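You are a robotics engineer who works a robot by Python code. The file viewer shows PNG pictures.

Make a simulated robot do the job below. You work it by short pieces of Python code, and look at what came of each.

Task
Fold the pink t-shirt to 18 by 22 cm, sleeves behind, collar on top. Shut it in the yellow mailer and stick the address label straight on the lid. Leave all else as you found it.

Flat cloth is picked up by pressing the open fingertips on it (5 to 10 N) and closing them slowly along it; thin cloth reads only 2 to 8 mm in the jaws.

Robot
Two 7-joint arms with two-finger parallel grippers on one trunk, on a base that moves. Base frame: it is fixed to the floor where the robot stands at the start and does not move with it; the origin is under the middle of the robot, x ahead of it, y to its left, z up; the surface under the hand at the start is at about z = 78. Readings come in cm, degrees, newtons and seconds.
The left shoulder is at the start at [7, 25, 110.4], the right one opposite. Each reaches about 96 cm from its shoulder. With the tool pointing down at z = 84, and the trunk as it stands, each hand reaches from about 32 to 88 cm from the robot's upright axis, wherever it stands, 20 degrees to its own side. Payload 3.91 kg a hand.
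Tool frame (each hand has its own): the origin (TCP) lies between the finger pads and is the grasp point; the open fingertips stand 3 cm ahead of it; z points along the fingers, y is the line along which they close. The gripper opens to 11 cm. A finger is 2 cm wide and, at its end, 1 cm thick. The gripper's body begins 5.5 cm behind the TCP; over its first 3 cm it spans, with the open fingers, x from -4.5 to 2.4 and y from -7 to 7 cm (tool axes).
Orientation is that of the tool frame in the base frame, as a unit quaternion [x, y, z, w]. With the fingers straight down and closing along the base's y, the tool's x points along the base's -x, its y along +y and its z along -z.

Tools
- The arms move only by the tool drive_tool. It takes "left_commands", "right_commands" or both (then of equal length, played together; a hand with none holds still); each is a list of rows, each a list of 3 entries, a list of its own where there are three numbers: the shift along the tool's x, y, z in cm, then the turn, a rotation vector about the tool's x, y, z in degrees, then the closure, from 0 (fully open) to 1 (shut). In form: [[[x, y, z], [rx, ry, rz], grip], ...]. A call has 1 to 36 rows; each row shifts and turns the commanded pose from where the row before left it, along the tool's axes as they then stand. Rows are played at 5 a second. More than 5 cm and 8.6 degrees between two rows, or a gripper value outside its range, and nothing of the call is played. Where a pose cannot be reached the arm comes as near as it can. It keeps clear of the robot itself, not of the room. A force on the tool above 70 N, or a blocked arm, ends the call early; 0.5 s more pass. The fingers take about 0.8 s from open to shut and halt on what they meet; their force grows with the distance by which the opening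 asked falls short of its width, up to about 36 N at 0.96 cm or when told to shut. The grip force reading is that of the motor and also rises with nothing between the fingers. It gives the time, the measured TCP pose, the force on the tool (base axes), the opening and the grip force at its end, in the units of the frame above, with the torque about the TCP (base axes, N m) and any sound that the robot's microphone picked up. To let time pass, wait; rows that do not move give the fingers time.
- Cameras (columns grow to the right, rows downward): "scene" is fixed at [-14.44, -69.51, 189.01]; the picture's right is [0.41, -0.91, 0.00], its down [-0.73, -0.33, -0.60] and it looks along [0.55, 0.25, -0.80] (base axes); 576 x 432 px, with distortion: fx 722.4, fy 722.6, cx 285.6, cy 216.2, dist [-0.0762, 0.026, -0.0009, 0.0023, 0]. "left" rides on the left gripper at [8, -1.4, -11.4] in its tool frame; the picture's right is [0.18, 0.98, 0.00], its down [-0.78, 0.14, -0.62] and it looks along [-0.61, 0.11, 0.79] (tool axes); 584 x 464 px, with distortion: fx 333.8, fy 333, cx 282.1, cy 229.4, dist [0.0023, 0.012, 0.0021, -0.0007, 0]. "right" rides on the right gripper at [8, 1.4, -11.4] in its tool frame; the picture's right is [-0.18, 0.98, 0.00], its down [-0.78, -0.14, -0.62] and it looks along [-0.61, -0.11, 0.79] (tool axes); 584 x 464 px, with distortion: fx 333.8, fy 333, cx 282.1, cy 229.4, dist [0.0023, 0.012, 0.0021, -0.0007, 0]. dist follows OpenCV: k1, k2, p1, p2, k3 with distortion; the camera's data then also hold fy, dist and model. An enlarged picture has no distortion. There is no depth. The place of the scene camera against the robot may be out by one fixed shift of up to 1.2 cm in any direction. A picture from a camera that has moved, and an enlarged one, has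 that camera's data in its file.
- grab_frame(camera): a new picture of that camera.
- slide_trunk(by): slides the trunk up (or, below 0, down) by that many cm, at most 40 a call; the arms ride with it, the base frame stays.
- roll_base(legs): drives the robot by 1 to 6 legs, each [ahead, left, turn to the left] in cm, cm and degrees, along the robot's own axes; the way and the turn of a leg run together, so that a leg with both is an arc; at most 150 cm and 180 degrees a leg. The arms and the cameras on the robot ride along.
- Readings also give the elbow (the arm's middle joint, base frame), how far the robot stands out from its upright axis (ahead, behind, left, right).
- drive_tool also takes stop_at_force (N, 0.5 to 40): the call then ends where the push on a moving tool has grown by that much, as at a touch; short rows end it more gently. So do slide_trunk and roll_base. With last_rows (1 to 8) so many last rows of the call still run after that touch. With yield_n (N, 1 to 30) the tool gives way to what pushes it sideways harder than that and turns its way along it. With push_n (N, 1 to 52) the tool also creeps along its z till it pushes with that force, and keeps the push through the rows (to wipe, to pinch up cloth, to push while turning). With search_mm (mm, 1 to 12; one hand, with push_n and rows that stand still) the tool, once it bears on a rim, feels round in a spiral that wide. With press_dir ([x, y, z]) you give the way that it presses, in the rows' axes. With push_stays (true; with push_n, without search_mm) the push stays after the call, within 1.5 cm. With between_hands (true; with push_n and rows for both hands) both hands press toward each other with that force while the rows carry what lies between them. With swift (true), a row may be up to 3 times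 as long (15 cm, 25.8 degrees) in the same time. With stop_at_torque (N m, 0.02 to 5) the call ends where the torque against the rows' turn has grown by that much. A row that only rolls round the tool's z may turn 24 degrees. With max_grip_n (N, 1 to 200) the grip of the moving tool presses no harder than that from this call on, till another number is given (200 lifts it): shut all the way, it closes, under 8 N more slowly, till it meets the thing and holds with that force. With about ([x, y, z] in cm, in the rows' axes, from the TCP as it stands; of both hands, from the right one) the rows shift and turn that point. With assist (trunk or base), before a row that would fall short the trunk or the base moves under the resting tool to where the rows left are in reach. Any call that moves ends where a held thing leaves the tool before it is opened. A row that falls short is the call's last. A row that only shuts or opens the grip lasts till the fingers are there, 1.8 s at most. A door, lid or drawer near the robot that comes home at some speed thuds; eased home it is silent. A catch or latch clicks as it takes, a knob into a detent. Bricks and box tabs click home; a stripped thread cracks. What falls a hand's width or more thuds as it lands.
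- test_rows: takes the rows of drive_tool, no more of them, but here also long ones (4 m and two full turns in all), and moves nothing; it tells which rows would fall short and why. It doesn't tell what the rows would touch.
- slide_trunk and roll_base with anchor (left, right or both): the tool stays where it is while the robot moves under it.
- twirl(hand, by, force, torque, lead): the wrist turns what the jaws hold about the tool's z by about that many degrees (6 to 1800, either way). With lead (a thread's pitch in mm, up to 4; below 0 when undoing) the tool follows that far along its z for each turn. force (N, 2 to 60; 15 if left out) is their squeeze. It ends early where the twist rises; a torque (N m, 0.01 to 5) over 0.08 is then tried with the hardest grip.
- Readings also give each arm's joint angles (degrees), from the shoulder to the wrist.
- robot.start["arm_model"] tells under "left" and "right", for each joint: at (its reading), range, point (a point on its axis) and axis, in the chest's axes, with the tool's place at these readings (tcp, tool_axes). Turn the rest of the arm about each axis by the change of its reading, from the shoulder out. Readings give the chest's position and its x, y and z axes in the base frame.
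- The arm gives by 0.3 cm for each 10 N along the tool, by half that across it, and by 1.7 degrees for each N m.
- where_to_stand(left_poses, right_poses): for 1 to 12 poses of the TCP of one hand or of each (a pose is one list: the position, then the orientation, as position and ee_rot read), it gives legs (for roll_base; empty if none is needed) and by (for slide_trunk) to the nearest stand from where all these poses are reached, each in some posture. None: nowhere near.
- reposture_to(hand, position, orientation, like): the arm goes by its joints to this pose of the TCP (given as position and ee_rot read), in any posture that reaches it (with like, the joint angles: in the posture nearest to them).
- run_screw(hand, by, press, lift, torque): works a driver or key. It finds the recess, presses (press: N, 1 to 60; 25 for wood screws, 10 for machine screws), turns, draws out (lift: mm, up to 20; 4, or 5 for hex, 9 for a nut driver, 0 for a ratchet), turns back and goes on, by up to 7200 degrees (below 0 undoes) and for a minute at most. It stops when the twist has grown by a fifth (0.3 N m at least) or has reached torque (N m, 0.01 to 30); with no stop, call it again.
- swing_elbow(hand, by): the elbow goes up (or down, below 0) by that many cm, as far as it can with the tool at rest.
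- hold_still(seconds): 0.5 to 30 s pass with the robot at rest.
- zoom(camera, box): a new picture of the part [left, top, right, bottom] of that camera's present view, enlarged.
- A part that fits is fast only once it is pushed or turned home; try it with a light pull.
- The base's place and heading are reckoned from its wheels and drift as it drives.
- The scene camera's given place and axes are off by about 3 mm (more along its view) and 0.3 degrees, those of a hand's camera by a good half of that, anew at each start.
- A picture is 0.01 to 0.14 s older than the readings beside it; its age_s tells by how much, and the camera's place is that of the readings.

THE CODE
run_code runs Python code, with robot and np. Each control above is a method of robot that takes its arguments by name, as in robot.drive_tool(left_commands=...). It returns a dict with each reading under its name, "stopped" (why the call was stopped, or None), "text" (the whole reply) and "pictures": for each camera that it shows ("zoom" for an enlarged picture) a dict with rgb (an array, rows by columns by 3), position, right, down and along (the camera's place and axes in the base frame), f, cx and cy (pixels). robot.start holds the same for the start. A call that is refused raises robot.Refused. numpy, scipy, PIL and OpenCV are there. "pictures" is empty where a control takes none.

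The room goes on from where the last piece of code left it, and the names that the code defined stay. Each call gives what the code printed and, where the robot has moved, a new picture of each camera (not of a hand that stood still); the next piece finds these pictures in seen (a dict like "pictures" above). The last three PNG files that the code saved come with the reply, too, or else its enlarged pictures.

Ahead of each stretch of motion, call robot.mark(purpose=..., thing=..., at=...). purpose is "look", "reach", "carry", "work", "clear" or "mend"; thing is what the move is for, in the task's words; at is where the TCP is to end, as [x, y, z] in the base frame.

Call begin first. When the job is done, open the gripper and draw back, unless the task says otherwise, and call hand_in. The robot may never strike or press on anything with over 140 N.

Request:
begin()

```text
The code runs in /workdir/runs/start0.
clock: 0.0
left_position: [55.52, -6.54, 105.41]
left_ee_rot: [0.003, 1.0, 0.001, -0.003]
left_force: [0.0, 0.0, 0.0]
left_wrist_torque: [0.0, 0.0, 0.0]
left_width: 11.0
left_grasp_force: 0.0
left_joint angles: [102.0, 8.7, -84.1, 85.6, -78.6, 98.5, -101.9]
left_elbow: [45.89, 29.1, 118.79]
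right_position: [39.51, -44.96, 103.94]
right_ee_rot: [0.004, 1.0, -0.001, -0.002]
right_force: [0.0, 0.0, 0.0]
right_wrist_torque: [0.0, 0.0, 0.0]
right_width: 11.0
right_grasp_force: 0.0
right_joint angles: [150.7, 87.2, -130.0, 123.9, -76.2, 105.7, -141.8]
right_elbow: [9.78, -64.91, 112.81]
trunk travel left (down, up): [-53.9, 40.1]
robot x, y, heading: [-0.26, 0.05, -0.2]
stands out: [60.0, 29.0, 36.0, 72.0]
chest position: [0.38, -0.2, 110.32]
chest axes: [[1.0, 0.0, -0.0033], [0.0, 1.0, 0.0019], [0.0033, -0.0019, 1.0]]
at 0 s; pictures: scene, right, left
```

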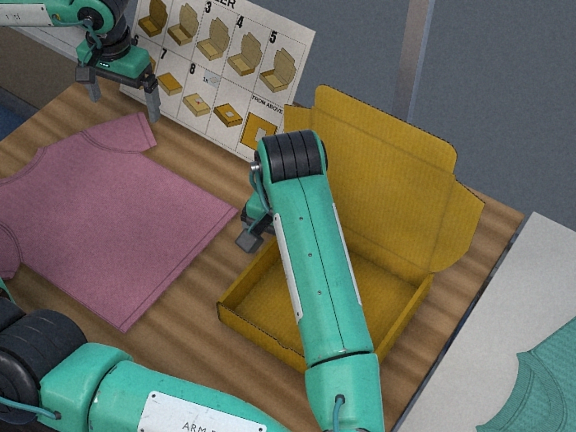

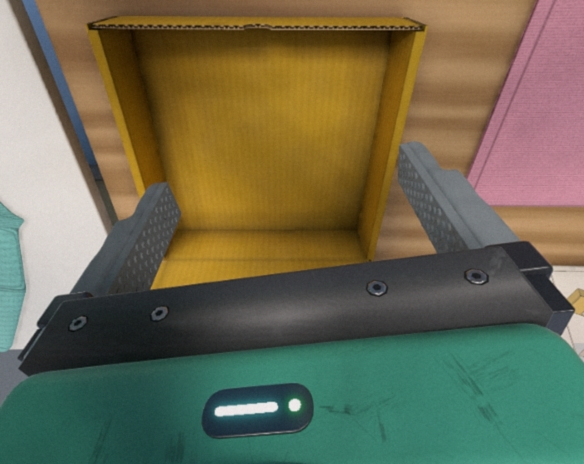

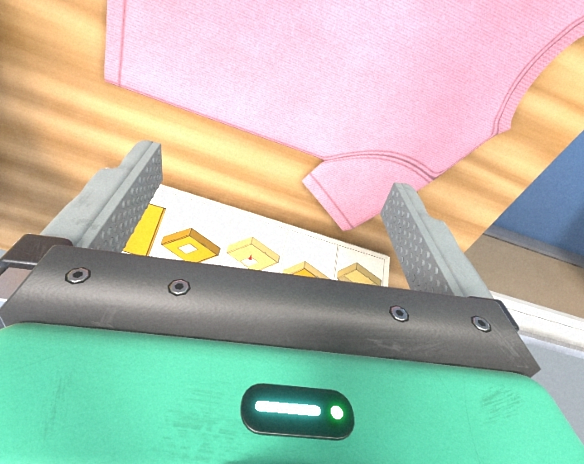

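```python
import json
from PIL import Image
print({k:(v if k not in('pictures',) else list(v.keys())) for k,v in robot.start.items()})
for k,v in robot.start['pictures'].items():
    print(k,{a:b for a,b in v.items() if a!='rgb'})
z=robot.zoom(camera='scene',box=[115,0,325,160])
z=robot.zoom(camera='scene',box=[0,80,260,340])
z=robot.zoom(camera='scene',box=[200,70,540,390])
```

```text
{'stopped': None, 'text': 'clock: 0.0\nleft_position: [55.52, -6.54, 105.41]\nleft_ee_rot: [0.003, 1.0, 0.001, -0.003]\nleft_force: [0.0, 0.0, 0.0]\nleft_wrist_torque: [0.0, 0.0, 0.0]\nleft_width: 11.0\nleft_grasp_force: 0.0\nleft_joint angles: [102.0, 8.7, -84.1, 85.6, -78.6, 98.5, -101.9]\nleft_elbow: [45.89, 29.1, 118.79]\nright_position: [39.51, -44.96, 103.94]\nright_ee_rot: [0.004, 1.0, -0.001, -0.002]\nright_force: [0.0, 0.0, 0.0]\nright_wrist_torque: [0.0, 0.0, 0.0]\nright_width: 11.0\nright_grasp_force: 0.0\nright_joint angles: [150.7, 87.2, -130.0, 123.9, -76.2, 105.7, -141.8]\nright_elbow: [9.78, -64.91, 112.81]\ntrunk travel left (down, up): [-53.9, 40.1]\nrobot x, y, heading: [-0.26, 0.05, -0.2]\nstands out: [60.0, 29.0, 36.0, 72.0]\nchest position: [0.38, -0.2, 110.32]\nchest axes: [[1.0, 0.0, -0.0033], [0.0, 1.0, 0.0019], [0.0033, -0.0019, 1.0]]', 'clock': 0.0, 'left_position': [55.52, -6.54, 105.41], 'left_ee_rot': [0.003, 1.0, 0.001, -0.003], 'left_force': [0.0, 0.0, 0.0], 'left_wrist_torque': [0.0, 0.0, 0.0], 'left_width': 11.0, 'left_grasp_force': 0.0, 'left_joint angles': [102.0, 8.7, -84.1, 85.6, -78.6, 98.5, -101.9], 'left_elbow': [45.89, 29.1, 118.79], 'right_position': [39.51, -44.96, 103.94], 'right_ee_rot': [0.004, 1.0, -0.001, -0.002], 'right_force': [0.0, 0.0, 0.0], 'right_wrist_torque': [0.0, 0.0, 0.0], 'right_width': 11.0, 'right_grasp_force': 0.0, 'right_joint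 angles': [150.7, 87.2, -130.0, 123.9, -76.2, 105.7, -141.8], 'right_elbow': [9.78, -64.91, 112.81], 'trunk travel left (down, up)': [-53.9, 40.1], 'robot x, y, heading': [-0.26, 0.05, -0.2], 'stands out': [60.0, 29.0, 36.0, 72.0], 'chest position': [0.38, -0.2, 110.32], 'chest axes': [[1.0, 0.0, -0.0033], [0.0, 1.0, 0.0019], [0.0033, -0.0019, 1.0]], 'pictures': ['scene', 'right', 'left'], 'arm_model': {'left': {'at': [102.0, 8.66, -84.13, 85.62, -78.56, 98.47, -101.93], 'range': [[-66.0, 170.0], [-23.0, 147.0], [-147.0, 147.0], [2.0, 144.0], [-164.0, 164.0], [-115.0, 115.0], [-172.0, 172.0]], 'point': [[6.64, 17.65, 0.02], [6.64, 25.21, 0.01], [18.23, 27.02, 2.51], [45.54, 29.28, 8.61], [49.79, 18.26, 10.77], [54.78, -6.11, 14.52], [54.79, -6.12, 9.02]], 'axis': [[0.0, -1.0, 0.0019], [-0.2111, 0.0019, 0.9775], [-0.9663, -0.151, -0.2084], [0.2251, -0.103, -0.9689], [-0.1983, 0.9687, -0.149], [0.9796, 0.2008, 0.0015], [-0.0019, 0.0015, 1.0]], 'slides': [False, False, False, False, False, False, False], 'tcp': [54.82, -6.14, -4.48], 'tool_axes': [[-1.0, 0.0061, -0.0019], [0.0061, 1.0, -0.0015], [0.0019, -0.0015, -1.0]]}, 'right': {'at': [150.65, 87.16, -129.98, 123.91, -76.17, 105.68, -141.84], 'range': [[-66.0, 170.0], [-23.0, 147.0], [-147.0, 147.0], [2.0, 144.0], [-164.0, 164.0], [-115.0, 115.0], [-172.0, 172.0]], 'point': [[6.64, -17.23, 0.09], [6.64, -24.79, 0.1], [6.93, -36.78, 0.64], [9.47, -64.66, 2.62], [19.57, -59.3, 6.28], [38.73, -44.47, 13.06], [38.75, -44.5, 7.56]], 'axis': [[0.0, -1.0, 0.0019], [0.8733, -0.0009, -0.4873], [0.0242, -0.9987, 0.0452], [-0.3564, 0.0336, 0.9337], [0.7617, 0.5892, 0.2695], [-0.6106, 0.7919, -0.0055], [0.0028, -0.0049, -1.0]], 'slides': [False, False, False, False, False, False, False], 'tcp': [38.79, -44.57, -5.94], 'tool_axes': [[-1.0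, 0.0092, -0.0028], [0.0092, 0.9999, -0.0048], [0.0028, -0.0049, -1.0]]}}}
scene {'position': array([-14.44, -69.51, 189.01]), 'right': array([ 0.4115, -0.9114,  0.    ]), 'down': array([-0.7262, -0.3279, -0.6043]), 'along': array([ 0.5507,  0.2486, -0.7968]), 'f': 722.4, 'cx': 285.6, 'cy': 216.2, 'fy': 722.6, 'dist': array([-0.0762,  0.026 , -0.0009,  0.0023,  0.    ]), 'model': 'radial', 'age_s': 0.1}
right {'position': array([ 31.63, -43.48, 115.3 ]), 'right': array([ 0.1873,  0.9823, -0.001 ]), 'down': array([ 0.7772, -0.1476,  0.6117]), 'along': array([ 0.6007, -0.1154, -0.7911]), 'f': 333.8, 'cx': 282.1, 'cy': 229.4, 'fy': 333.0, 'dist': array([ 0.0023,  0.012 ,  0.0021, -0.0007,  0.    ]), 'model': 'radial', 'age_s': 0.03}
left {'position': array([ 47.52,  -7.93, 116.86]), 'right': array([-0.1722,  0.985 ,  0.0042]), 'down': array([0.78  , 0.1338, 0.6113]), 'along': array([ 0.6016,  0.1086, -0.7913]), 'f': 333.8, 'cx': 282.1, 'cy': 229.4, 'fy': 333.0, 'dist': array([ 0.0023,  0.012 ,  0.0021, -0.0007,  0.    ]), 'model': 'radial', 'age_s': 0.047}
at 0 s; pictures: 002_zoom.png, 003_zoom.png, 004_zoom.png
```

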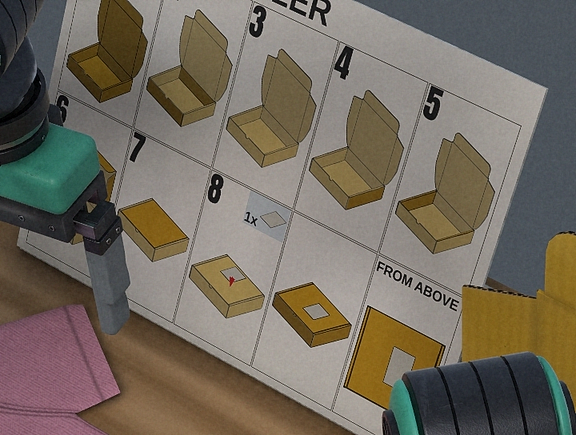

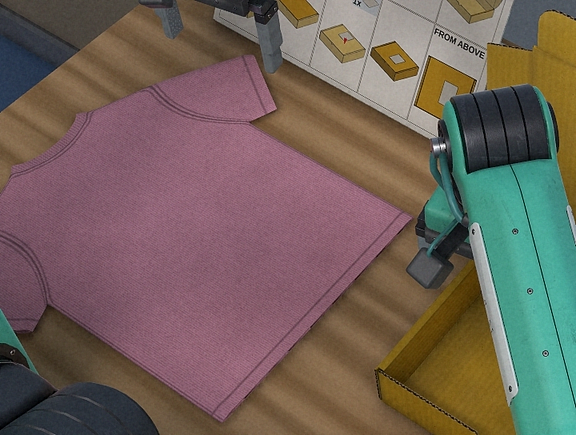

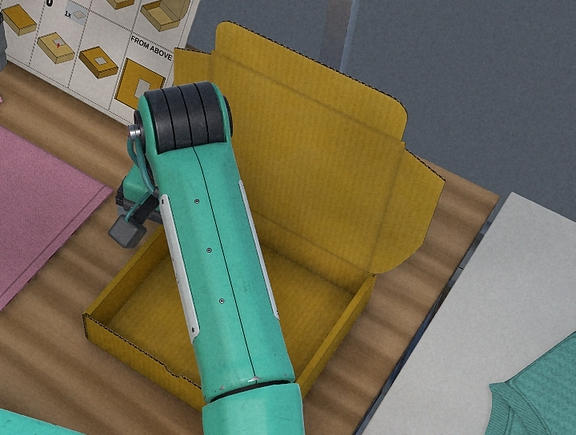

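```python
z=robot.zoom(camera='scene',box=[125,0,225,75])
z=robot.zoom(camera='scene',box=[205,15,315,100])
z=robot.zoom(camera='scene',box=[150,55,290,160])
```

```text
at 0 s; pictures: 005_zoom.png, 006_zoom.png, 007_zoom.png
```

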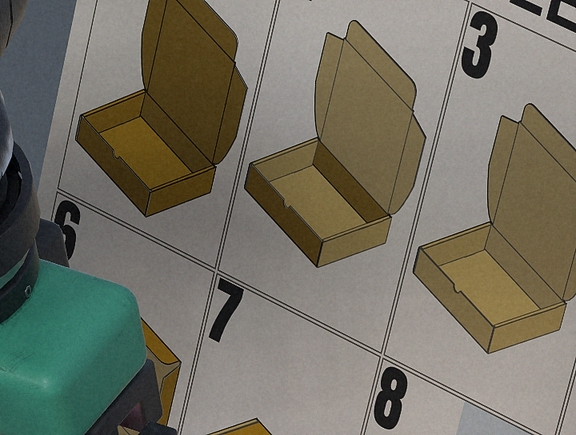

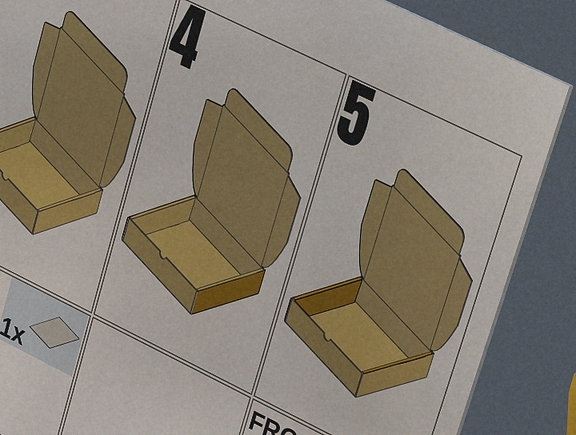

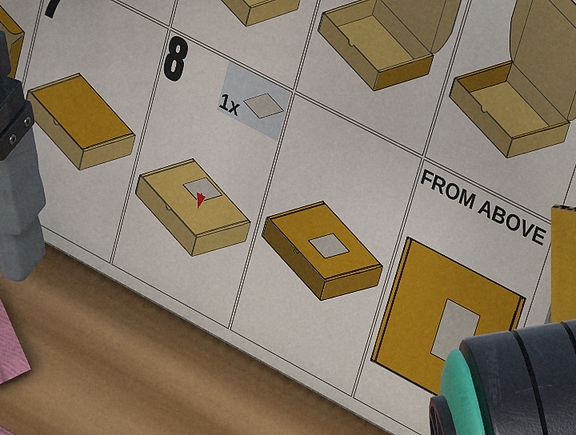

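```python
import cv2
from scipy.spatial.transform import Rotation as Rot
def Kd(p):
    K=np.array([[p['f'],0,p['cx']],[0,p.get('fy',p['f']),p['cy']],[0,0,1.]])
    d=np.array(p.get('dist',np.zeros(5)) if p.get('dist',None) is not None else np.zeros(5),float)
    return K,d
def Rc(p): return np.array([p['right'],p['down'],p['along']],float)
def proj(p,P):
    P=np.asarray(P,float); sh=P.shape[:-1]
    X=(P.reshape(-1,3)-np.array(p['position']))@Rc(p).T
    K,d=Kd(p)
    x=X[:,0]/X[:,2];y=X[:,1]/X[:,2];r2=x*x+y*y
    k=1+d[0]*r2+d[1]*r2**2+d[4]*r2**3
    xd=x*k+2*d[2]*x*y+d[3]*(r2+2*x*x); yd=y*k+d[2]*(r2+2*y*y)+2*d[3]*x*y
    uv=np.stack([K[0,0]*xd+K[0,2],K[1,1]*yd+K[1,2]],1)
    uv[(X[:,2]<=0)|(r2>3)]=-1e4
    return uv.reshape(sh+(2,))
def ray(p,uv):
    K,d=Kd(p)
    n=cv2.undistortPoints(np.array(uv,float).reshape(-1,1,2),K,d).reshape(-1,2)
    v=np.c_[n,np.ones(len(n))]@Rc(p)
    return v/np.linalg.norm(v,axis=1,keepdims=True)
def onz(p,uv,z):
    v=ray(p,uv);o=np.array(p['position'],float)
    return o+v*((z-o[2])/v[:,2])[:,None]
def tri(obs):
    A=np.zeros((3,3));b=np.zeros(3)
    for p,uv in obs:
        v=ray(p,[uv])[0];M=np.eye(3)-np.outer(v,v);A+=M;b+=M@np.array(p['position'])
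    X=np.linalg.solve(A,b)
    return X,[float(np.linalg.norm(np.cross(ray(p,[uv])[0],X-np.array(p['position'])))) for p,uv in obs]
def ortho(p,x0,x1,y0,y1,z,s=8,name=None,grid=10):
    # image up = +x, image left = +y
    xs=x1-(np.arange(int((x1-x0)*s))+.5)/s; ys=y1-(np.arange(int((y1-y0)*s))+.5)/s
    X,Y=np.meshgrid(xs,ys,indexing='ij')
    uv=proj(p,np.stack([X,Y,np.full_like(X,z)],-1)).astype(np.float32)
    im=cv2.remap(np.ascontiguousarray(p['rgb']),uv[...,0],uv[...,1],cv2.INTER_CUBIC)
    raw=im.copy()
    if grid:
        ov=im.copy()
        for x in range(int(np.ceil(x0/grid))*grid,int(x1)+1,grid):
            r=int((x1-x)*s);cv2.line(ov,(0,r),(im.shape[1],r),(0,255,255),1)
        for y in range(int(np.ceil(y0/grid))*grid,int(y1)+1,grid):
            c=int((y1-y)*s);cv2.line(ov,(c,0),(c,im.shape[0]),(0,255,255),1)
        im=cv2.addWeighted(im,.7,ov,.3,0)
        for x in range(int(np.ceil(x0/grid))*grid,int(x1)+1,grid):
            cv2.putText(im,str(x),(2,int((x1-x)*s)-2),0,.4,(255,255,255),1)
        for y in range(int(np.ceil(y0/grid))*grid,int(y1)+1,grid):
            cv2.putText(im,str(y),(int((y1-y)*s)+2,12),0,.4,(255,255,255),1)
    if name: Image.fromarray(im).save(name)
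    return raw
S0=robot.start['pictures']
ortho(S0['scene'],0,100,-100,40,78,7,'o_scene.png')
ortho(S0['left'],35,85,-45,30,78,10,'o_left.png')
ortho(S0['right'],20,80,-80,-10,78,10,'o_right.png');
```

```text
at 0 s; pictures: o_scene.png, o_left.png, o_right.png
```

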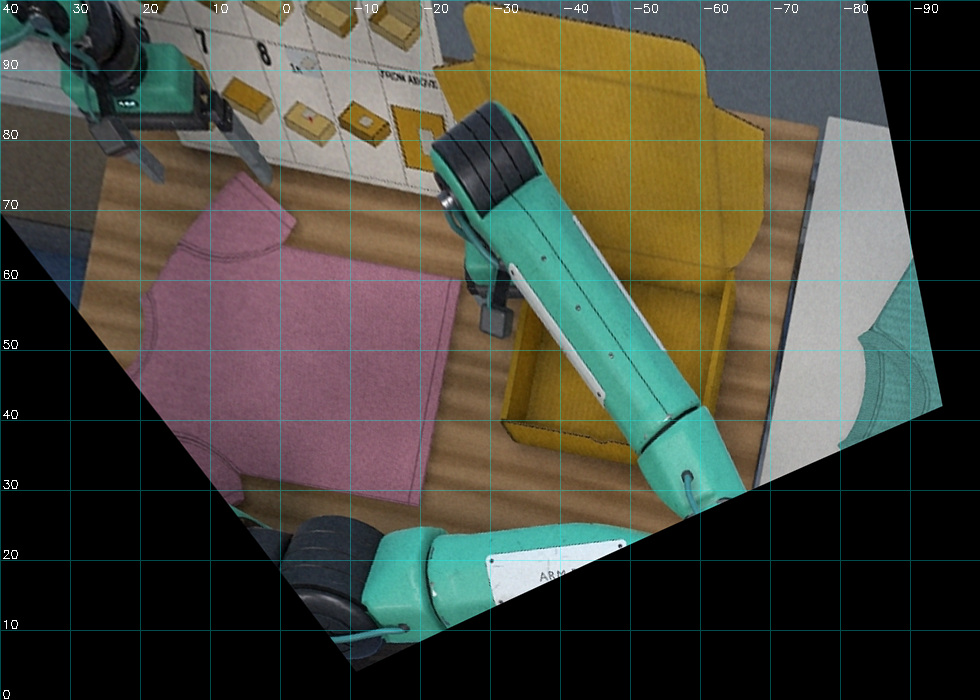

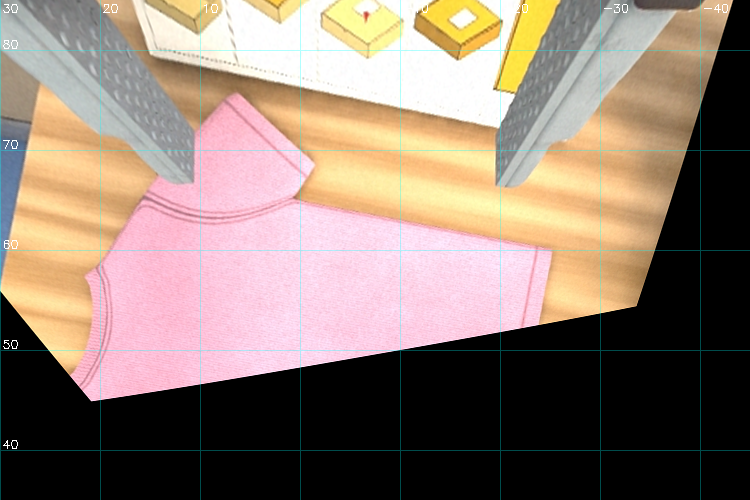

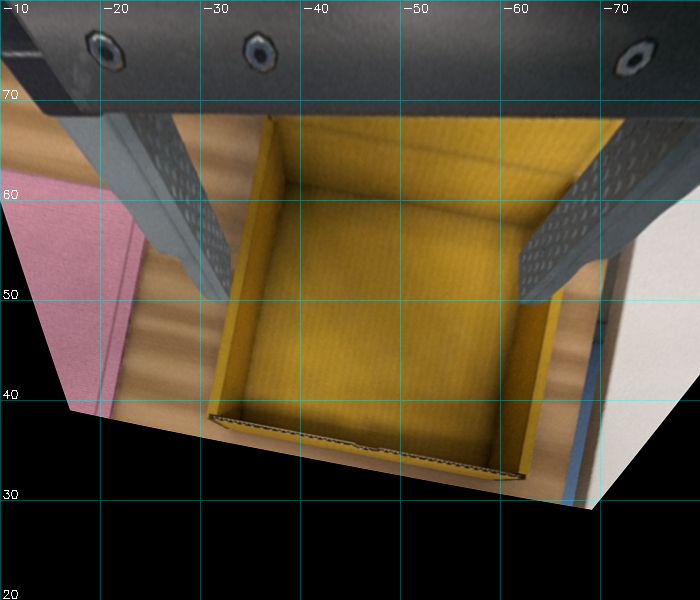

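```python
z1=robot.zoom(camera='left',box=[400,0,584,200])
z2=robot.zoom(camera='scene',box=[90,220,240,335])
z3=robot.zoom(camera='scene',box=[0,130,100,290])
```

```text
at 0 s; pictures: 008_zoom.png, 009_zoom.png, 010_zoom.png
```

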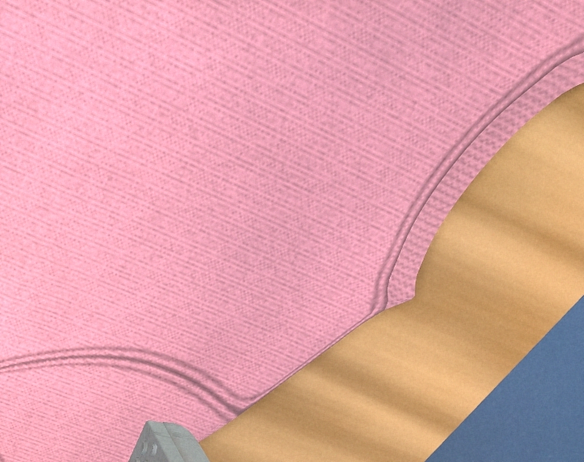

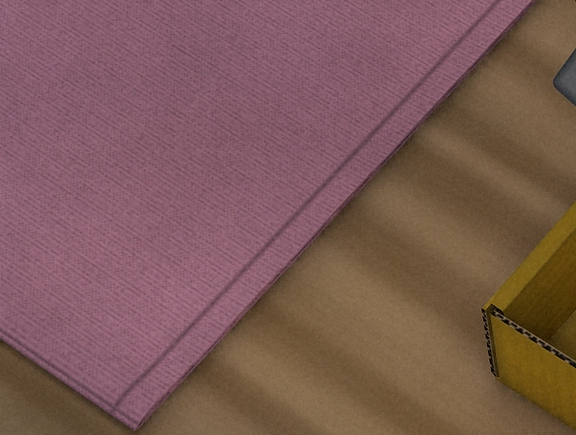

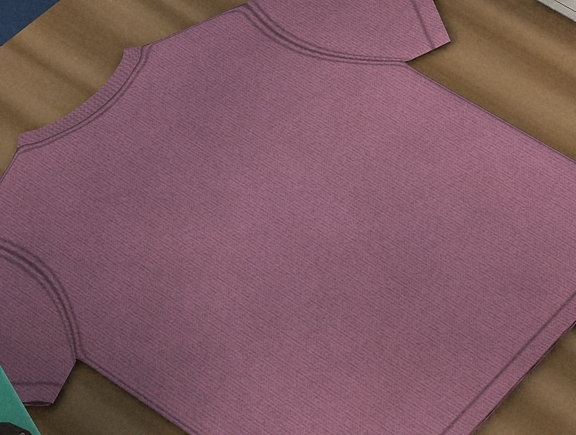

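```python
z4=robot.zoom(camera='right',box=[70,0,260,150])
z5=robot.zoom(camera='right',box=[260,0,450,150])
z6=robot.zoom(camera='scene',box=[370,130,530,320])
```

```text
at 0 s; pictures: 011_zoom.png, 012_zoom.png, 013_zoom.png
```

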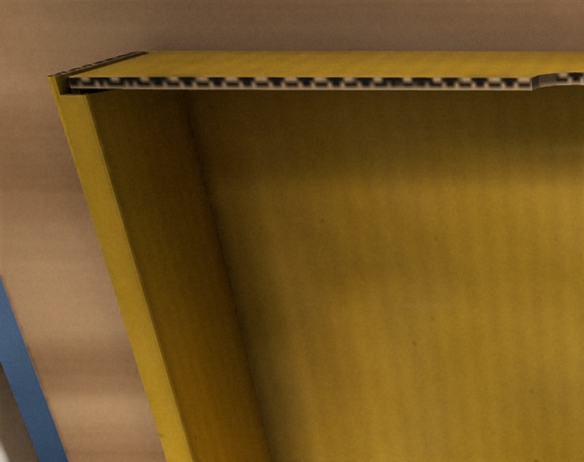

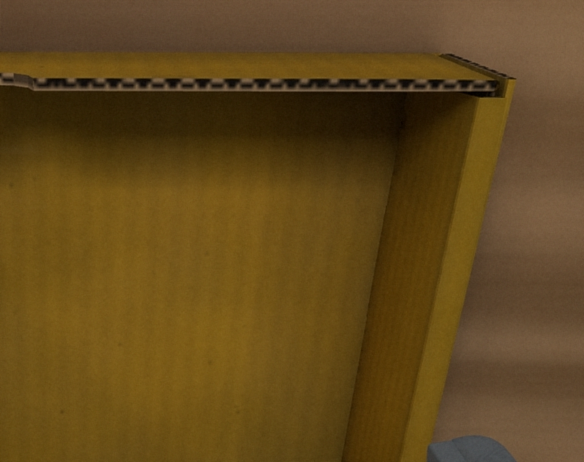

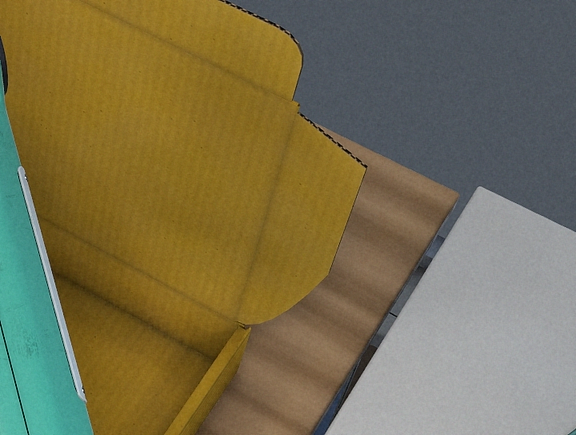

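```python
Z=lambda z:z['pictures']['zoom']
print({k:v for k,v in Z(z2).items() if k!='rgb'})
print('FL top',tri([(Z(z2),(483,310)),(Z(z5),(515,80))]))
print('FL bot',tri([(Z(z2),(494,377)),(Z(z5),(446,55))]))
sc=S0['scene'];L0=S0['left'];R0=S0['right']
print('hem far',tri([(sc,(238,210)),(L0,(104,78))]))
print('sleeve tip',tri([(Z(z3),(450,42)),(L0,(302,181))]))
print('neck',tri([(Z(z3),(124,50)),(Z(z1),(415,297))]))
print('armpit',tri([(Z(z3),(408,63)),(L0,(324,160))]))
for z in (78,78.4):
  print(z,'hem near',onz(Z(z2),[(136,430)],z),'z3',onz(Z(z3),[(124,50),(18,134),(408,63),(450,42),(77,358),(54,403),(250,2)],z).round(1))
print('right cam', onz(R0,[(88,25),(426,26),(373,263)],84.3).round(1), onz(R0,[(131,30),(385,38),(359,230),(178,229)],78.3).round(1))
print('scene', onz(Z(z6),[(250,327)],84.3).round(1))
```

```text
{'position': array([-14.44, -69.51, 189.01]), 'right': array([ 0.4115, -0.9114,  0.    ]), 'down': array([-0.7262, -0.3279, -0.6043]), 'along': array([ 0.5507,  0.2486, -0.7968]), 'f': 2706.8, 'cx': 743.5, 'cy': -14.3, 'age_s': 0.1}
FL top (array([ 37.33425913, -32.81618813,  83.05972141]), [0.461877556985512, 0.4618775569855227])
FL bot (array([ 37.43113291, -32.7657074 ,  76.56008383]), [0.4510625764627242, 0.4510625764627165])
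hem far (array([ 60.13676349, -25.54896708,  77.35928593]), [0.13125955501612677, 0.13125955501614062])
sleeve tip (array([70.1325876 , -0.98483699, 75.3787318 ]), [0.08386574104233126, 0.08386574104234948])
neck (array([57.39871398, 20.93087487, 77.896242  ]), [0.6461238659856195, 0.6461238659856171])
armpit (array([66.83452141,  1.22301316, 75.02448061]), [0.3374277208136212, 0.3374277208136058])
78 hem near [[ 27.57882458 -20.03477747  78.        ]] z3 [[57.1 20.  78. ]
 [46.9 22.1 78. ]
 [65.  -0.7 78. ]
 [68.3 -2.6 78. ]
 [32.2  5.7 78. ]
 [28.6  4.9 78. ]
 [65.5 14.  78. ]]
78.4 hem near [[ 27.42741903 -20.2130505   78.4       ]] z3 [[56.9 19.7 78.4]
 [46.6 21.8 78.4]
 [64.8 -1.  78.4]
 [68.  -2.8 78.4]
 [32.1  5.5 78.4]
 [28.5  4.6 78.4]
 [65.2 13.7 78.4]]
right cam [[ 32.1 -59.2  84.3]
 [ 37.1 -32.9  84.3]
 [ 62.6 -37.7  84.3]] [[ 33.3 -58.5  78.3]
 [ 38.5 -34.7  78.3]
 [ 61.8 -38.3  78.3]
 [ 56.9 -63.2  78.3]]
scene [[ 57.2 -65.2  84.3]]
at 0 s; pictures: none, as the robot has not moved
```

```python
TH=np.radians(-10.7)
U=np.array([np.cos(TH),np.sin(TH),0]);V=np.array([-np.sin(TH),np.cos(TH),0]);W=np.array([0,0,1.])
T2B=np.array([U,V,W]).T
def tb(P): return np.asarray(P,float)@T2B      # base -> table axes
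def bt(Q): return np.asarray(Q,float)@T2B.T    # table axes -> base
def onplane(p,uv,n,d):
    v=ray(p,uv);o=np.array(p['position'],float)
    return o+v*((d-o@n)/(v@n))[:,None]
np.set_printoptions(precision=2,suppress=True,linewidth=150)
b=onz(sc,[(121,91),(250,161)],78);print('sign bottom',tb(b))
print('sign left edge',tb(onplane(sc,[(137,0),(130,40)],V,tb(b)[0,1])))
print('shirt L cam',tb(onz(L0,[(104,78),(324,160),(302,181),(345,231),(443,175),(510,130)],78.3)))
print('shirt scene',tb(onz(Z(z3),[(124,50),(18,134),(408,63),(450,42),(77,358),(54,403),(250,2)],78.3)),tb(onz(sc,[(238,210),(125,333),(142,112)],78.3)))
print('box R',tb(onz(R0,[(88,25),(426,26),(373,263)],84.5)),tb(onz(R0,[(131,30),(385,38),(359,230),(178,229)],78.3)))
h=tb(onz(Z(z6),[(243,323)],84.5));print('hinge right',h)
print('lid right edge',tb(onplane(Z(z6),[(243,323),(298,112),(303,60)],V,h[0,1])))
def Rdown(xdir_deg):
    a=np.radians(xdir_deg); x=np.array([np.cos(a),np.sin(a),0]); z=np.array([0,0,-1.]); return np.array([x,np.cross(z,x),z]).T
def pose(P,R): return [float(a) for a in P]+[float(a) for a in Rot.from_matrix(R).as_quat()]
for xd in (169.3,259.3,79.3):
  for nm,l,r in (('far',(71,3.5,81),(58.5,-23.5,81)),('near',(26,11,81),(29.5,-18,81))):
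    o=robot.where_to_stand(left_poses=[pose(l,Rdown(xd))],right_poses=[pose(r,Rdown(xd))]);print(xd,nm,o['text'])
```

```text
sign bottom [[75.32 27.65 78.  ]
 [75.11 -8.59 78.  ]]
sign left edge [[84.96 27.65 96.54]
 [80.88 27.65 88.64]]
shirt L cam [[ 63.33 -13.54  78.3 ]
 [ 63.78  12.72  78.3 ]
 [ 67.54  11.29  78.3 ]
 [ 73.04  20.42  78.3 ]
 [ 60.29  28.1   78.3 ]
 [ 52.51  31.74  78.3 ]]
shirt scene [[52.29 30.01 78.3 ]
 [41.83 30.17 78.3 ]
 [63.87 11.12 78.3 ]
 [67.38  9.92 78.3 ]
 [30.53 11.4  78.3 ]
 [27.14  9.92 78.3 ]
 [61.57 25.69 78.3 ]] [[ 63.43 -14.42  78.3 ]
 [ 30.89 -14.63  78.3 ]
 [ 72.84  19.02  78.3 ]]
box R [[ 42.51 -52.16  84.5 ]
 [ 42.57 -25.5   84.5 ]
 [ 68.35 -25.44  84.5 ]] [[ 43.56 -51.32  78.3 ]
 [ 44.23 -26.92  78.3 ]
 [ 67.87 -26.15  78.3 ]
 [ 67.67 -51.5   78.3 ]]
hinge right [[ 68.19 -52.85  84.5 ]]
lid right edge [[ 68.19 -52.85  84.5 ]
 [ 66.47 -52.85 110.85]
 [ 64.34 -52.85 117.62]]
169.3 far legs: [[7.5, 0.0, 0.0]]
by: 0.0
169.3 near legs: []
by: 10.0
259.3 far legs: [[7.5, 0.0, 0.0]]
by: 0.0
259.3 near legs: []
by: 10.0
79.3 far legs: [[7.5, 0.0, 0.0]]
by: 0.0
79.3 near legs: []
by: 10.0
at 0 s; pictures: scene
```

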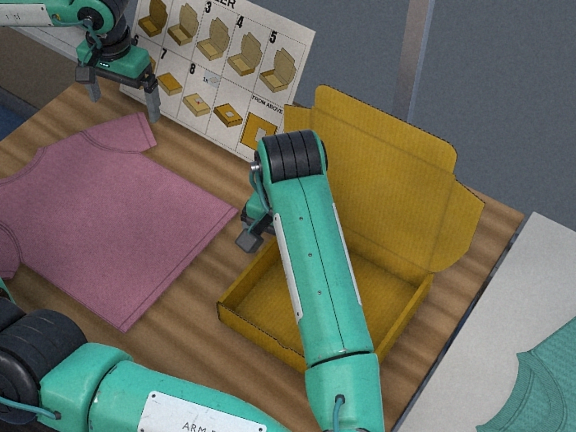

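```python
ST={'r':robot.start}
def cur(h):
    r=ST['r'];return np.array(r[h+'_position'],float),Rot.from_quat(r[h+'_ee_rot']).as_matrix()
GR={'left':0.0,'right':0.0}
def g_of(w): return float(np.clip(1-w/11.,0,1))
def Rt(xdeg,lean_u=0,lean_v=0):
    "tool down, tool x at xdeg from table u axis; the hand's body leans toward +u / +v by these angles"
    R=Rdown(xdeg+np.degrees(TH))
    rv=np.radians(lean_u)*V-np.radians(lean_v)*U
    return Rot.from_rotvec(rv).as_matrix()@R
def to_rows(P0,R0,poses):
    rows=[];P,R=P0,R0
    for Pn,Rn,g in poses:
        d=R.T@(np.asarray(Pn)-P);rv=np.degrees(Rot.from_matrix(R.T@Rn).as_rotvec())
        rows.append([[round(float(a),4) for a in d],[round(float(a),4) for a in rv],float(np.clip(g,0,1))]);P,R=np.asarray(Pn,float),Rn
    return rows
def ease(n,k=0.6):
    t=np.arange(1,n+1)/n
    return (1-k)*t+k*(0.5-0.5*np.cos(np.pi*t))
def slerp(Ra,Rb,s): return Ra@Rot.from_rotvec(s*Rot.from_matrix(Ra.T@Rb).as_rotvec()).as_matrix()
def bez(pts,s):
    pts=[np.asarray(p,float) for p in pts]
    while len(pts)>1: pts=[(1-s)*a+s*b for a,b in zip(pts[:-1],pts[1:])]
    return pts[0]
def path(h,ctrl,Rb,g,n,k=0.6,start=None,rs=(0,1),gs=(0,1)):
    "bezier from the present pose through control points (table axes)"
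    P0,R0,g0=start if start is not None else (*cur(h),GR[h])
    pts=[P0]+[bt(c) for c in ctrl];out=[]
    for s in ease(n,k):
        a=np.clip((s-rs[0])/(rs[1]-rs[0]),0,1);b=np.clip((s-gs[0])/(gs[1]-gs[0]),0,1)
        out.append((bez(pts,s),slerp(R0,Rb,a),g0+(g-g0)*b))
    return out
def rows_of(L=None,R=None):
    kw={}
    if L is not None: kw['left_commands']=to_rows(*cur('left'),L)
    if R is not None: kw['right_commands']=to_rows(*cur('right'),R)
    return kw
def mx(kw): return {k:(round(max(np.linalg.norm(r[0]) for r in v),2),round(max(np.linalg.norm(r[1]) for r in v),2),len(v)) for k,v in kw.items()}
def test(L=None,R=None):
    kw=rows_of(L,R);print(mx(kw));print(robot.test_rows(**kw)['text'])
def show(r):
    for h in('left','right'):
        if h+'_position' not in r: continue
        R=Rot.from_quat(r[h+'_ee_rot']).as_matrix()
        print(h,'uvz',tb(r[h+'_position']),'x',tb(R[:,0]),'z',tb(R[:,2]),'F',tb(r[h+'_force']),'w',r[h+'_width'],'gf',r[h+'_grasp_force'],'\n   j',r[h+'_joint angles'],'elb',tb(r[h+'_elbow']))
    print('t',r['clock'],'stopped',r['stopped'],'base',r.get('robot x, y, heading'),'chest',r.get('chest position'))
    known=('clock','left_','right_','trunk travel','robot x','stands out','chest')
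    ex=[l for l in r['text'].split('\n') if not l.startswith(known)]
    if ex: print('  >>',ex)
def upd(r,quiet=False):
    n=dict(ST['r']);n.update(r);ST['r']=n
    if not quiet: show(r)
    return r
def go(L=None,R=None,quiet=False,**kw):
    k=rows_of(L,R);r=robot.drive_tool(**k,**kw)
    if L is not None: GR['left']=L[-1][2]
    if R is not None: GR['right']=R[-1][2]
    return upd(r,quiet)
Lp=path('left',[(62,10,100),(68,18.3,92),(68.5,18.3,87)],Rt(270),g_of(3.5),15)
Rp=path('right',[(52,-18,104),(61,-11.5,95),(61,-11.5,87)],Rt(90),g_of(3),15)
test(Lp,Rp)
Lq=Lp+path('left',[(68.5,18.3,81)],Rt(270),g_of(3.5),3,start=Lp[-1]);Rq=Rp+path('right',[(61,-11.5,81)],Rt(90),g_of(3),3,start=Rp[-1])
Lq+=path('left',[(56,18.3,100),(45,18.3,82)],Rt(270,-35),1,10,start=Lq[-1]);Rq+=path('right',[(56,-11.5,88),(52,-11.5,82)],Rt(90,-35),1,10,start=Rq[-1])
test(Lq,Rq)
```

```text
{'left_commands': (np.float64(2.74), np.float64(7.12), 15), 'right_commands': (np.float64(3.48), np.float64(8.96), 15)}
every row is in reach
{'left_commands': (np.float64(3.64), np.float64(7.12), 28), 'right_commands': (np.float64(3.48), np.float64(8.96), 28)}
every row is in reach
at 0 s; pictures: scene
```

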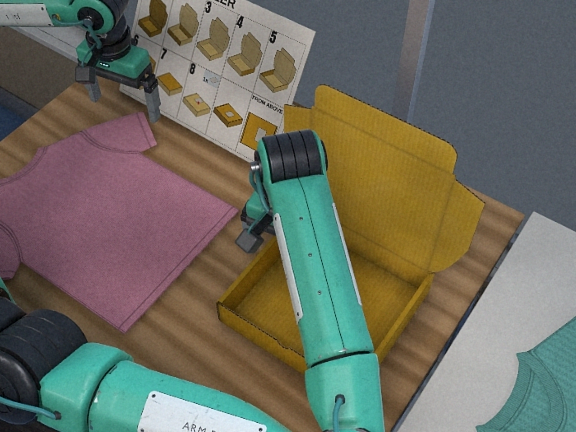

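```python
Lp=path('left',[(62,12,101),(69,20,93),(69,20,86)],Rt(270),g_of(3.5),17)
Rp=path('right',[(52,-18,104),(61,-11.8,95),(61,-11.8,86)],Rt(90),g_of(3),17)
print(mx(rows_of(Lp,Rp)))
robot.mark(purpose='reach',thing='pink t-shirt, far sleeve and hem corner',at=[float(a) for a in bt((69,20,81))])
r=go(Lp,Rp)
```

```text
{'left_commands': (np.float64(2.54), np.float64(6.28), 17), 'right_commands': (np.float64(3.07), np.float64(7.91), 17)}
left uvz [68.91 20.13 86.17] x [ 0. -1. -0.] z [-0.  0. -1.] F [-0.25  0.26  0.2 ] w 3.4 gf 0.1 
   j [88.1, 16.0, -94.5, 66.4, -89.9, 84.6, -50.2] elb [ 38.87  42.05 109.  ]
right uvz [ 60.87 -11.7   86.14] x [0. 1. 0.] z [-0.  0. -1.] F [ 0.02 -0.1  -0.2 ] w 2.9 gf 0.1 
   j [109.6, 41.3, -124.2, 104.3, -80.2, 66.4, -22.7] elb [ 45.36 -42.4  119.79]
t 5.0 stopped None base [-0.26, 0.05, -0.2] chest [0.51, -0.1, 110.39]
  >> ["left joints allow a turn about the tool's z of: [120.0, -220.0]", "right joints allow a turn about the tool's z of: [200.0, -150.0]"]
at 5 s; pictures: scene, right, left
```

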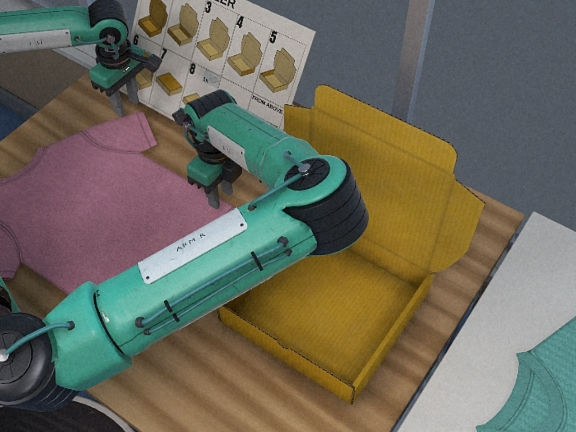

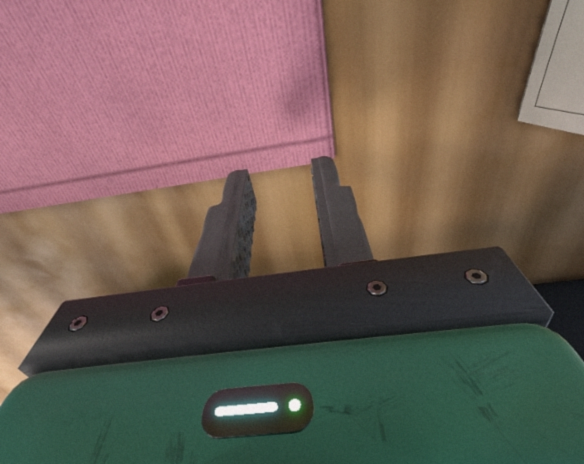

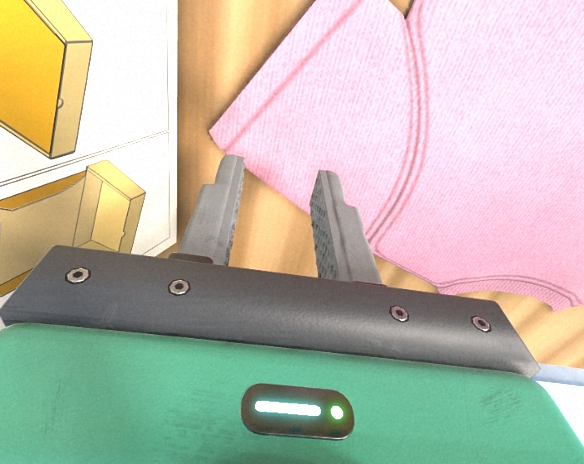

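```python
def orthoT(p,u0,u1,v0,v1,z,s=10,name=None,grid=5,marks=(),gain=1.0):
    us=u1-(np.arange(int((u1-u0)*s))+.5)/s; vs=v1-(np.arange(int((v1-v0)*s))+.5)/s
    A,B=np.meshgrid(us,vs,indexing='ij')
    uv=proj(p,bt(np.stack([A,B,np.full_like(A,z)],-1))).astype(np.float32)
    im=cv2.remap(np.ascontiguousarray(p['rgb']),uv[...,0],uv[...,1],cv2.INTER_CUBIC)
    im=np.clip(im*gain,0,255).astype(np.uint8)
    if grid:
        ov=im.copy()
        gu=np.arange(np.ceil(u0/grid)*grid,u1+.01,grid);gv=np.arange(np.ceil(v0/grid)*grid,v1+.01,grid)
        for x in gu: r=int((u1-x)*s);cv2.line(ov,(0,r),(im.shape[1],r),(0,255,255),1)
        for y in gv: c=int((v1-y)*s);cv2.line(ov,(c,0),(c,im.shape[0]),(0,255,255),1)
        im=cv2.addWeighted(im,.75,ov,.25,0)
        for x in gu: cv2.putText(im,'%g'%x,(2,int((u1-x)*s)-2),0,.4,(255,255,255),1)
        for y in gv: cv2.putText(im,'%g'%y,(int((v1-y)*s)+2,12),0,.4,(255,255,255),1)
    for m in marks: cv2.circle(im,(int((v1-m[1])*s),int((u1-m[0])*s)),3,(255,0,0),-1)
    if name: Image.fromarray(im).save(name)
    return im
S1=dict(seen)
print('hem corner',tb(onz(S1['right'],[(336,156)],78.3)),tri([(S1['right'],(336,156)),(L0,(104,78))]))
print('tip',tb(onz(S1['left'],[(209,131),(408,18),(440,289)],78.3)),tri([(S1['left'],(209,131)),(L0,(345,231))]),tri([(S1['left'],(408,18)),(L0,(324,160))]))
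orthoT(S1['scene'],10,100,-70,40,78,8,'a.png',gain=1.4)
z=robot.zoom(camera='left',box=[0,120,200,300])
Image.fromarray(np.rot90(Z(z)['rgb'],-1)).save('b.png')
z=robot.zoom(camera='scene',box=[120,20,200,100])
Image.fromarray(Z(z)['rgb']).save('c.png')
```

```text
hem corner [[ 64.03 -13.35  78.3 ]] (array([ 60.42, -26.08,  76.11]), [0.037485003347257094, 0.03748500334725928])
tip [[73.12 20.44 78.3 ]
 [63.82 12.94 78.3 ]
 [53.08 30.98 78.3 ]] (array([75.68,  6.57, 78.14]), [0.003170790391579222, 0.0031707903915771975]) (array([65.09,  0.78, 78.16]), [0.09700780808129714, 0.09700780808129927])
at 5 s; pictures: a.png, b.png, c.png
```

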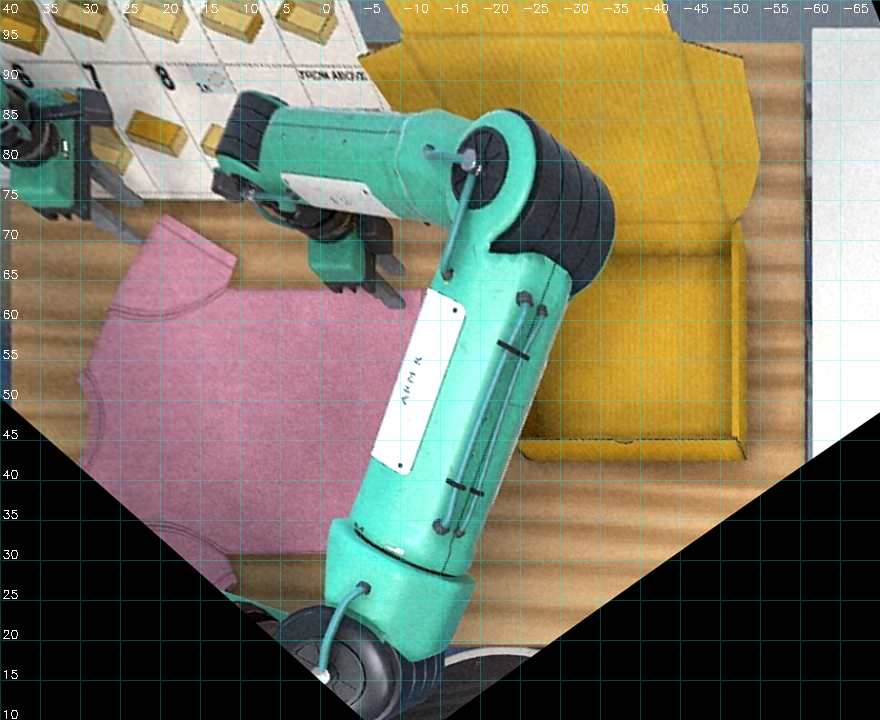

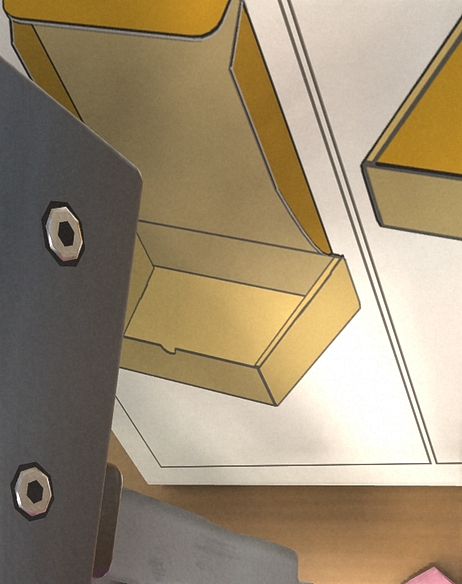

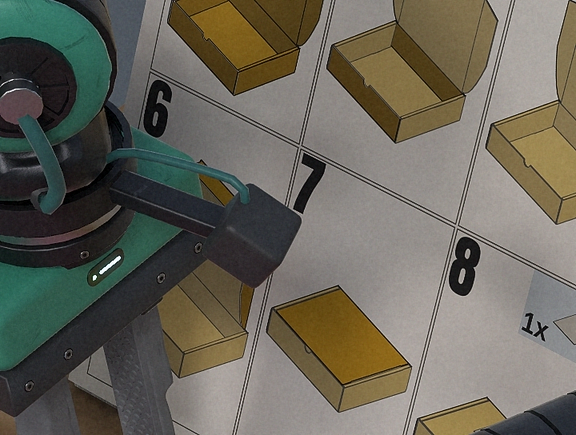

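```python
z=robot.zoom(camera='right',box=[464,230,584,350])
Image.fromarray(np.clip(Z(z)['rgb']*2.0,0,255).astype(np.uint8)).save('a.png')
print(tb(onz(S1['right'],[(525,285),(583,278)],78)))
orthoT(S1['right'],35,95,-50,5,78,12,'b.png',gain=1.4);
```

```text
[[ 78.76 -28.11  78.  ]
 [ 83.12 -27.98  78.  ]]
at 5 s; pictures: a.png, b.png
```

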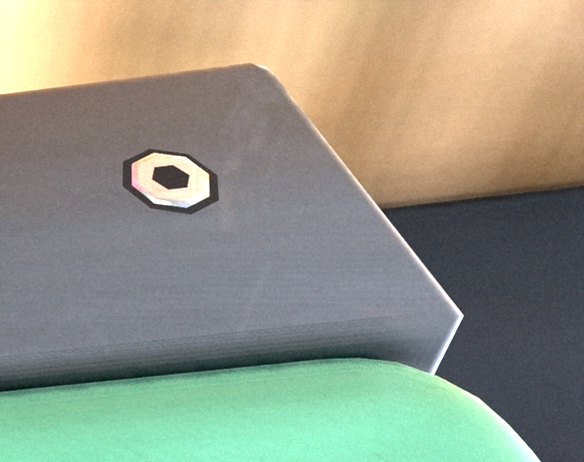

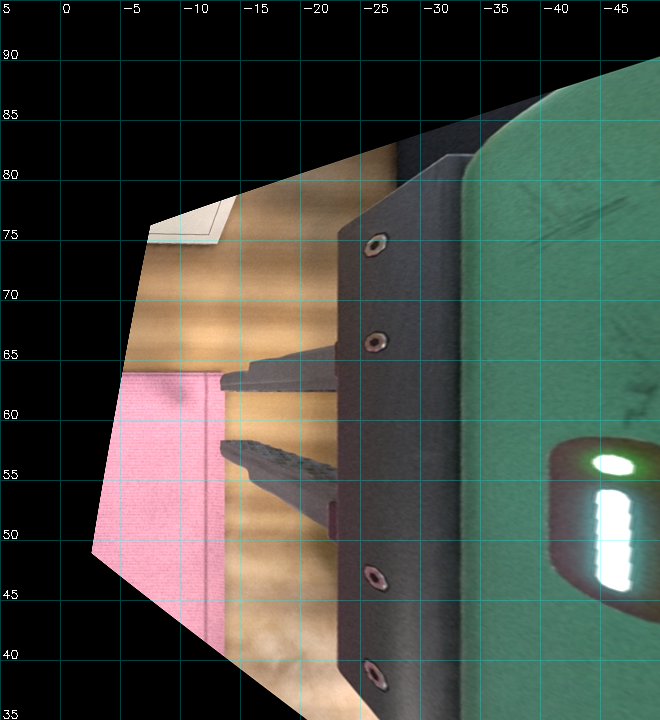

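```python
Lp=path('left',[(69,20,81.9)],Rt(270),g_of(3.5),4)
Rp=path('right',[(61.5,-11.7,81.9)],Rt(90),g_of(3),4)
r=go(Lp,Rp,quiet=True)
def still(h,n,g=None):
    P,R=cur(h);return [(P,R,GR[h] if g is None else g)]*n
r=go(still('left',3),still('right',3),push_n=7)
```

```text
left uvz [69.02 19.95 81.33] x [ 0. -1.  0.] z [ 0.01 -0.   -1.  ] F [0.71 0.54 6.1 ] w 3.38 gf 0.1 
   j [84.4, 15.2, -95.9, 64.8, -92.3, 80.6, -50.6] elb [ 38.85  41.52 106.42]
right uvz [ 61.52 -11.74  81.15] x [0. 1. 0.] z [-0.  0. -1.] F [-0.16 -0.23  0.1 ] w 2.9 gf 0.1 
   j [104.3, 39.9, -125.2, 101.5, -83.7, 62.6, -22.6] elb [ 46.51 -41.49 117.19]
t 7.2 stopped None base [-0.26, 0.05, -0.2] chest [0.47, -0.11, 110.4]
  >> ["left joints allow a turn about the tool's z of: [120.0, -220.0]", "right joints allow a turn about the tool's z of: [200.0, -150.0]"]
at 7 s; pictures: scene, right, left
```

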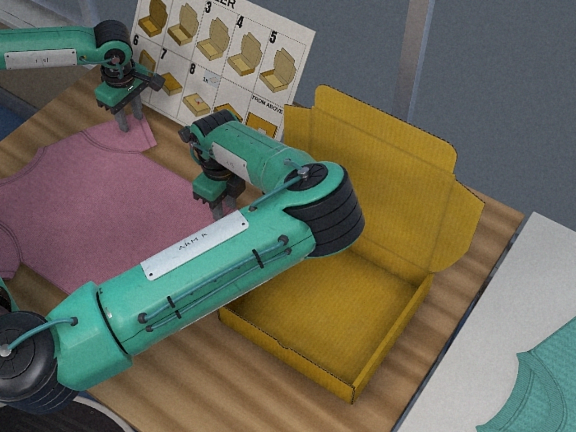

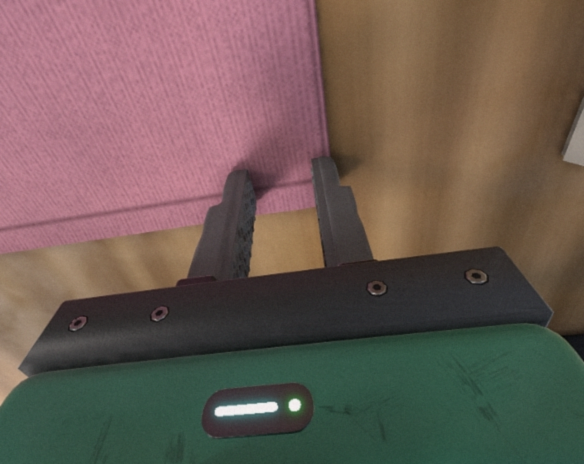

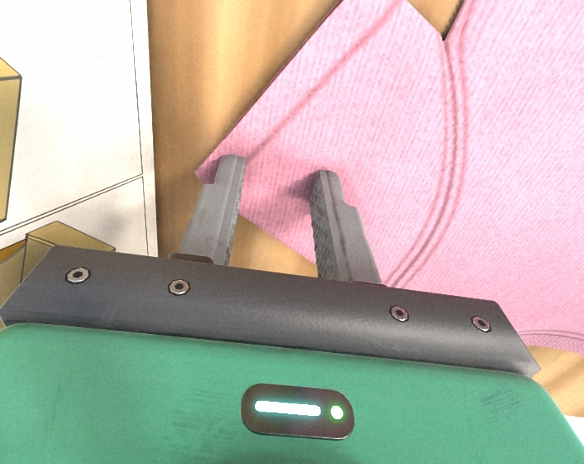

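```python
r=go(still('left',3),still('right',3),push_n=7)
if r['right_force'][2]<4: r=go(still('left',3),still('right',3),push_n=7)
def pinch_path(h,shift,n=7,hold=2):
    P,R=cur(h);g0=GR[h]
    return [(P+bt(shift)*min(1,(i+1)/n),R,g0+(1-g0)*min(1,(i+1)/n)) for i in range(n+hold)]
if min(r['right_force'][2],r['left_force'][2])>3.5:
    robot.mark(purpose='work',thing='pink t-shirt, pinch the far edge',at=[float(a) for a in bt((67.8,20,81.2))])
    r=go(pinch_path('left',(-1.3,0,0)),pinch_path('right',(-1.1,0,0)),push_n=7)
```

```text
left uvz [69.   19.94 81.32] x [-0. -1. -0.] z [ 0.01  0.   -1.  ] F [0.59 0.62 7.4 ] w 3.38 gf 0.2 
   j [84.4, 15.2, -95.9, 64.6, -92.3, 80.6, -50.7] elb [ 38.88  41.43 106.39]
right uvz [ 61.5  -11.77  80.9 ] x [-0.  1. -0.] z [-0. -0. -1.] F [ 0.75 -1.28  6.5 ] w 2.9 gf 0.0 
   j [103.9, 39.8, -125.1, 101.2, -83.8, 62.5, -22.7] elb [ 46.58 -41.37 116.98]
t 8.1 stopped None base [-0.26, 0.05, -0.2] chest [0.4, -0.09, 110.42]
  >> ["left joints allow a turn about the tool's z of: [120.0, -220.0]", "right joints allow a turn about the tool's z of: [200.0, -150.0]"]
left uvz [67.71 19.95 81.32] x [ 0. -1. -0.] z [ 0.01  0.   -1.  ] F [1.34 0.46 6.7 ] w 0.47 gf 3.3 
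   j [84.5, 16.8, -96.0, 68.5, -92.7, 80.4, -48.4] elb [ 38.46  42.59 106.5 ]
right uvz [ 60.5  -11.68  80.93] x [ 0.  1. -0.] z [ 0. -0. -1.] F [1.79 0.24 6.  ] w 0.49 gf 7.0 
   j [104.3, 40.2, -125.3, 103.3, -84.9, 62.4, -20.7] elb [ 46.45 -41.71 117.11]
t 10.2 stopped None base [-0.26, 0.05, -0.2] chest [0.43, -0.07, 110.4]
  >> ["left joints allow a turn about the tool's z of: [120.0, -220.0]", "right joints allow a turn about the tool's z of: [190.0, -150.0]"]
at 10 s; pictures: scene, right, left
```

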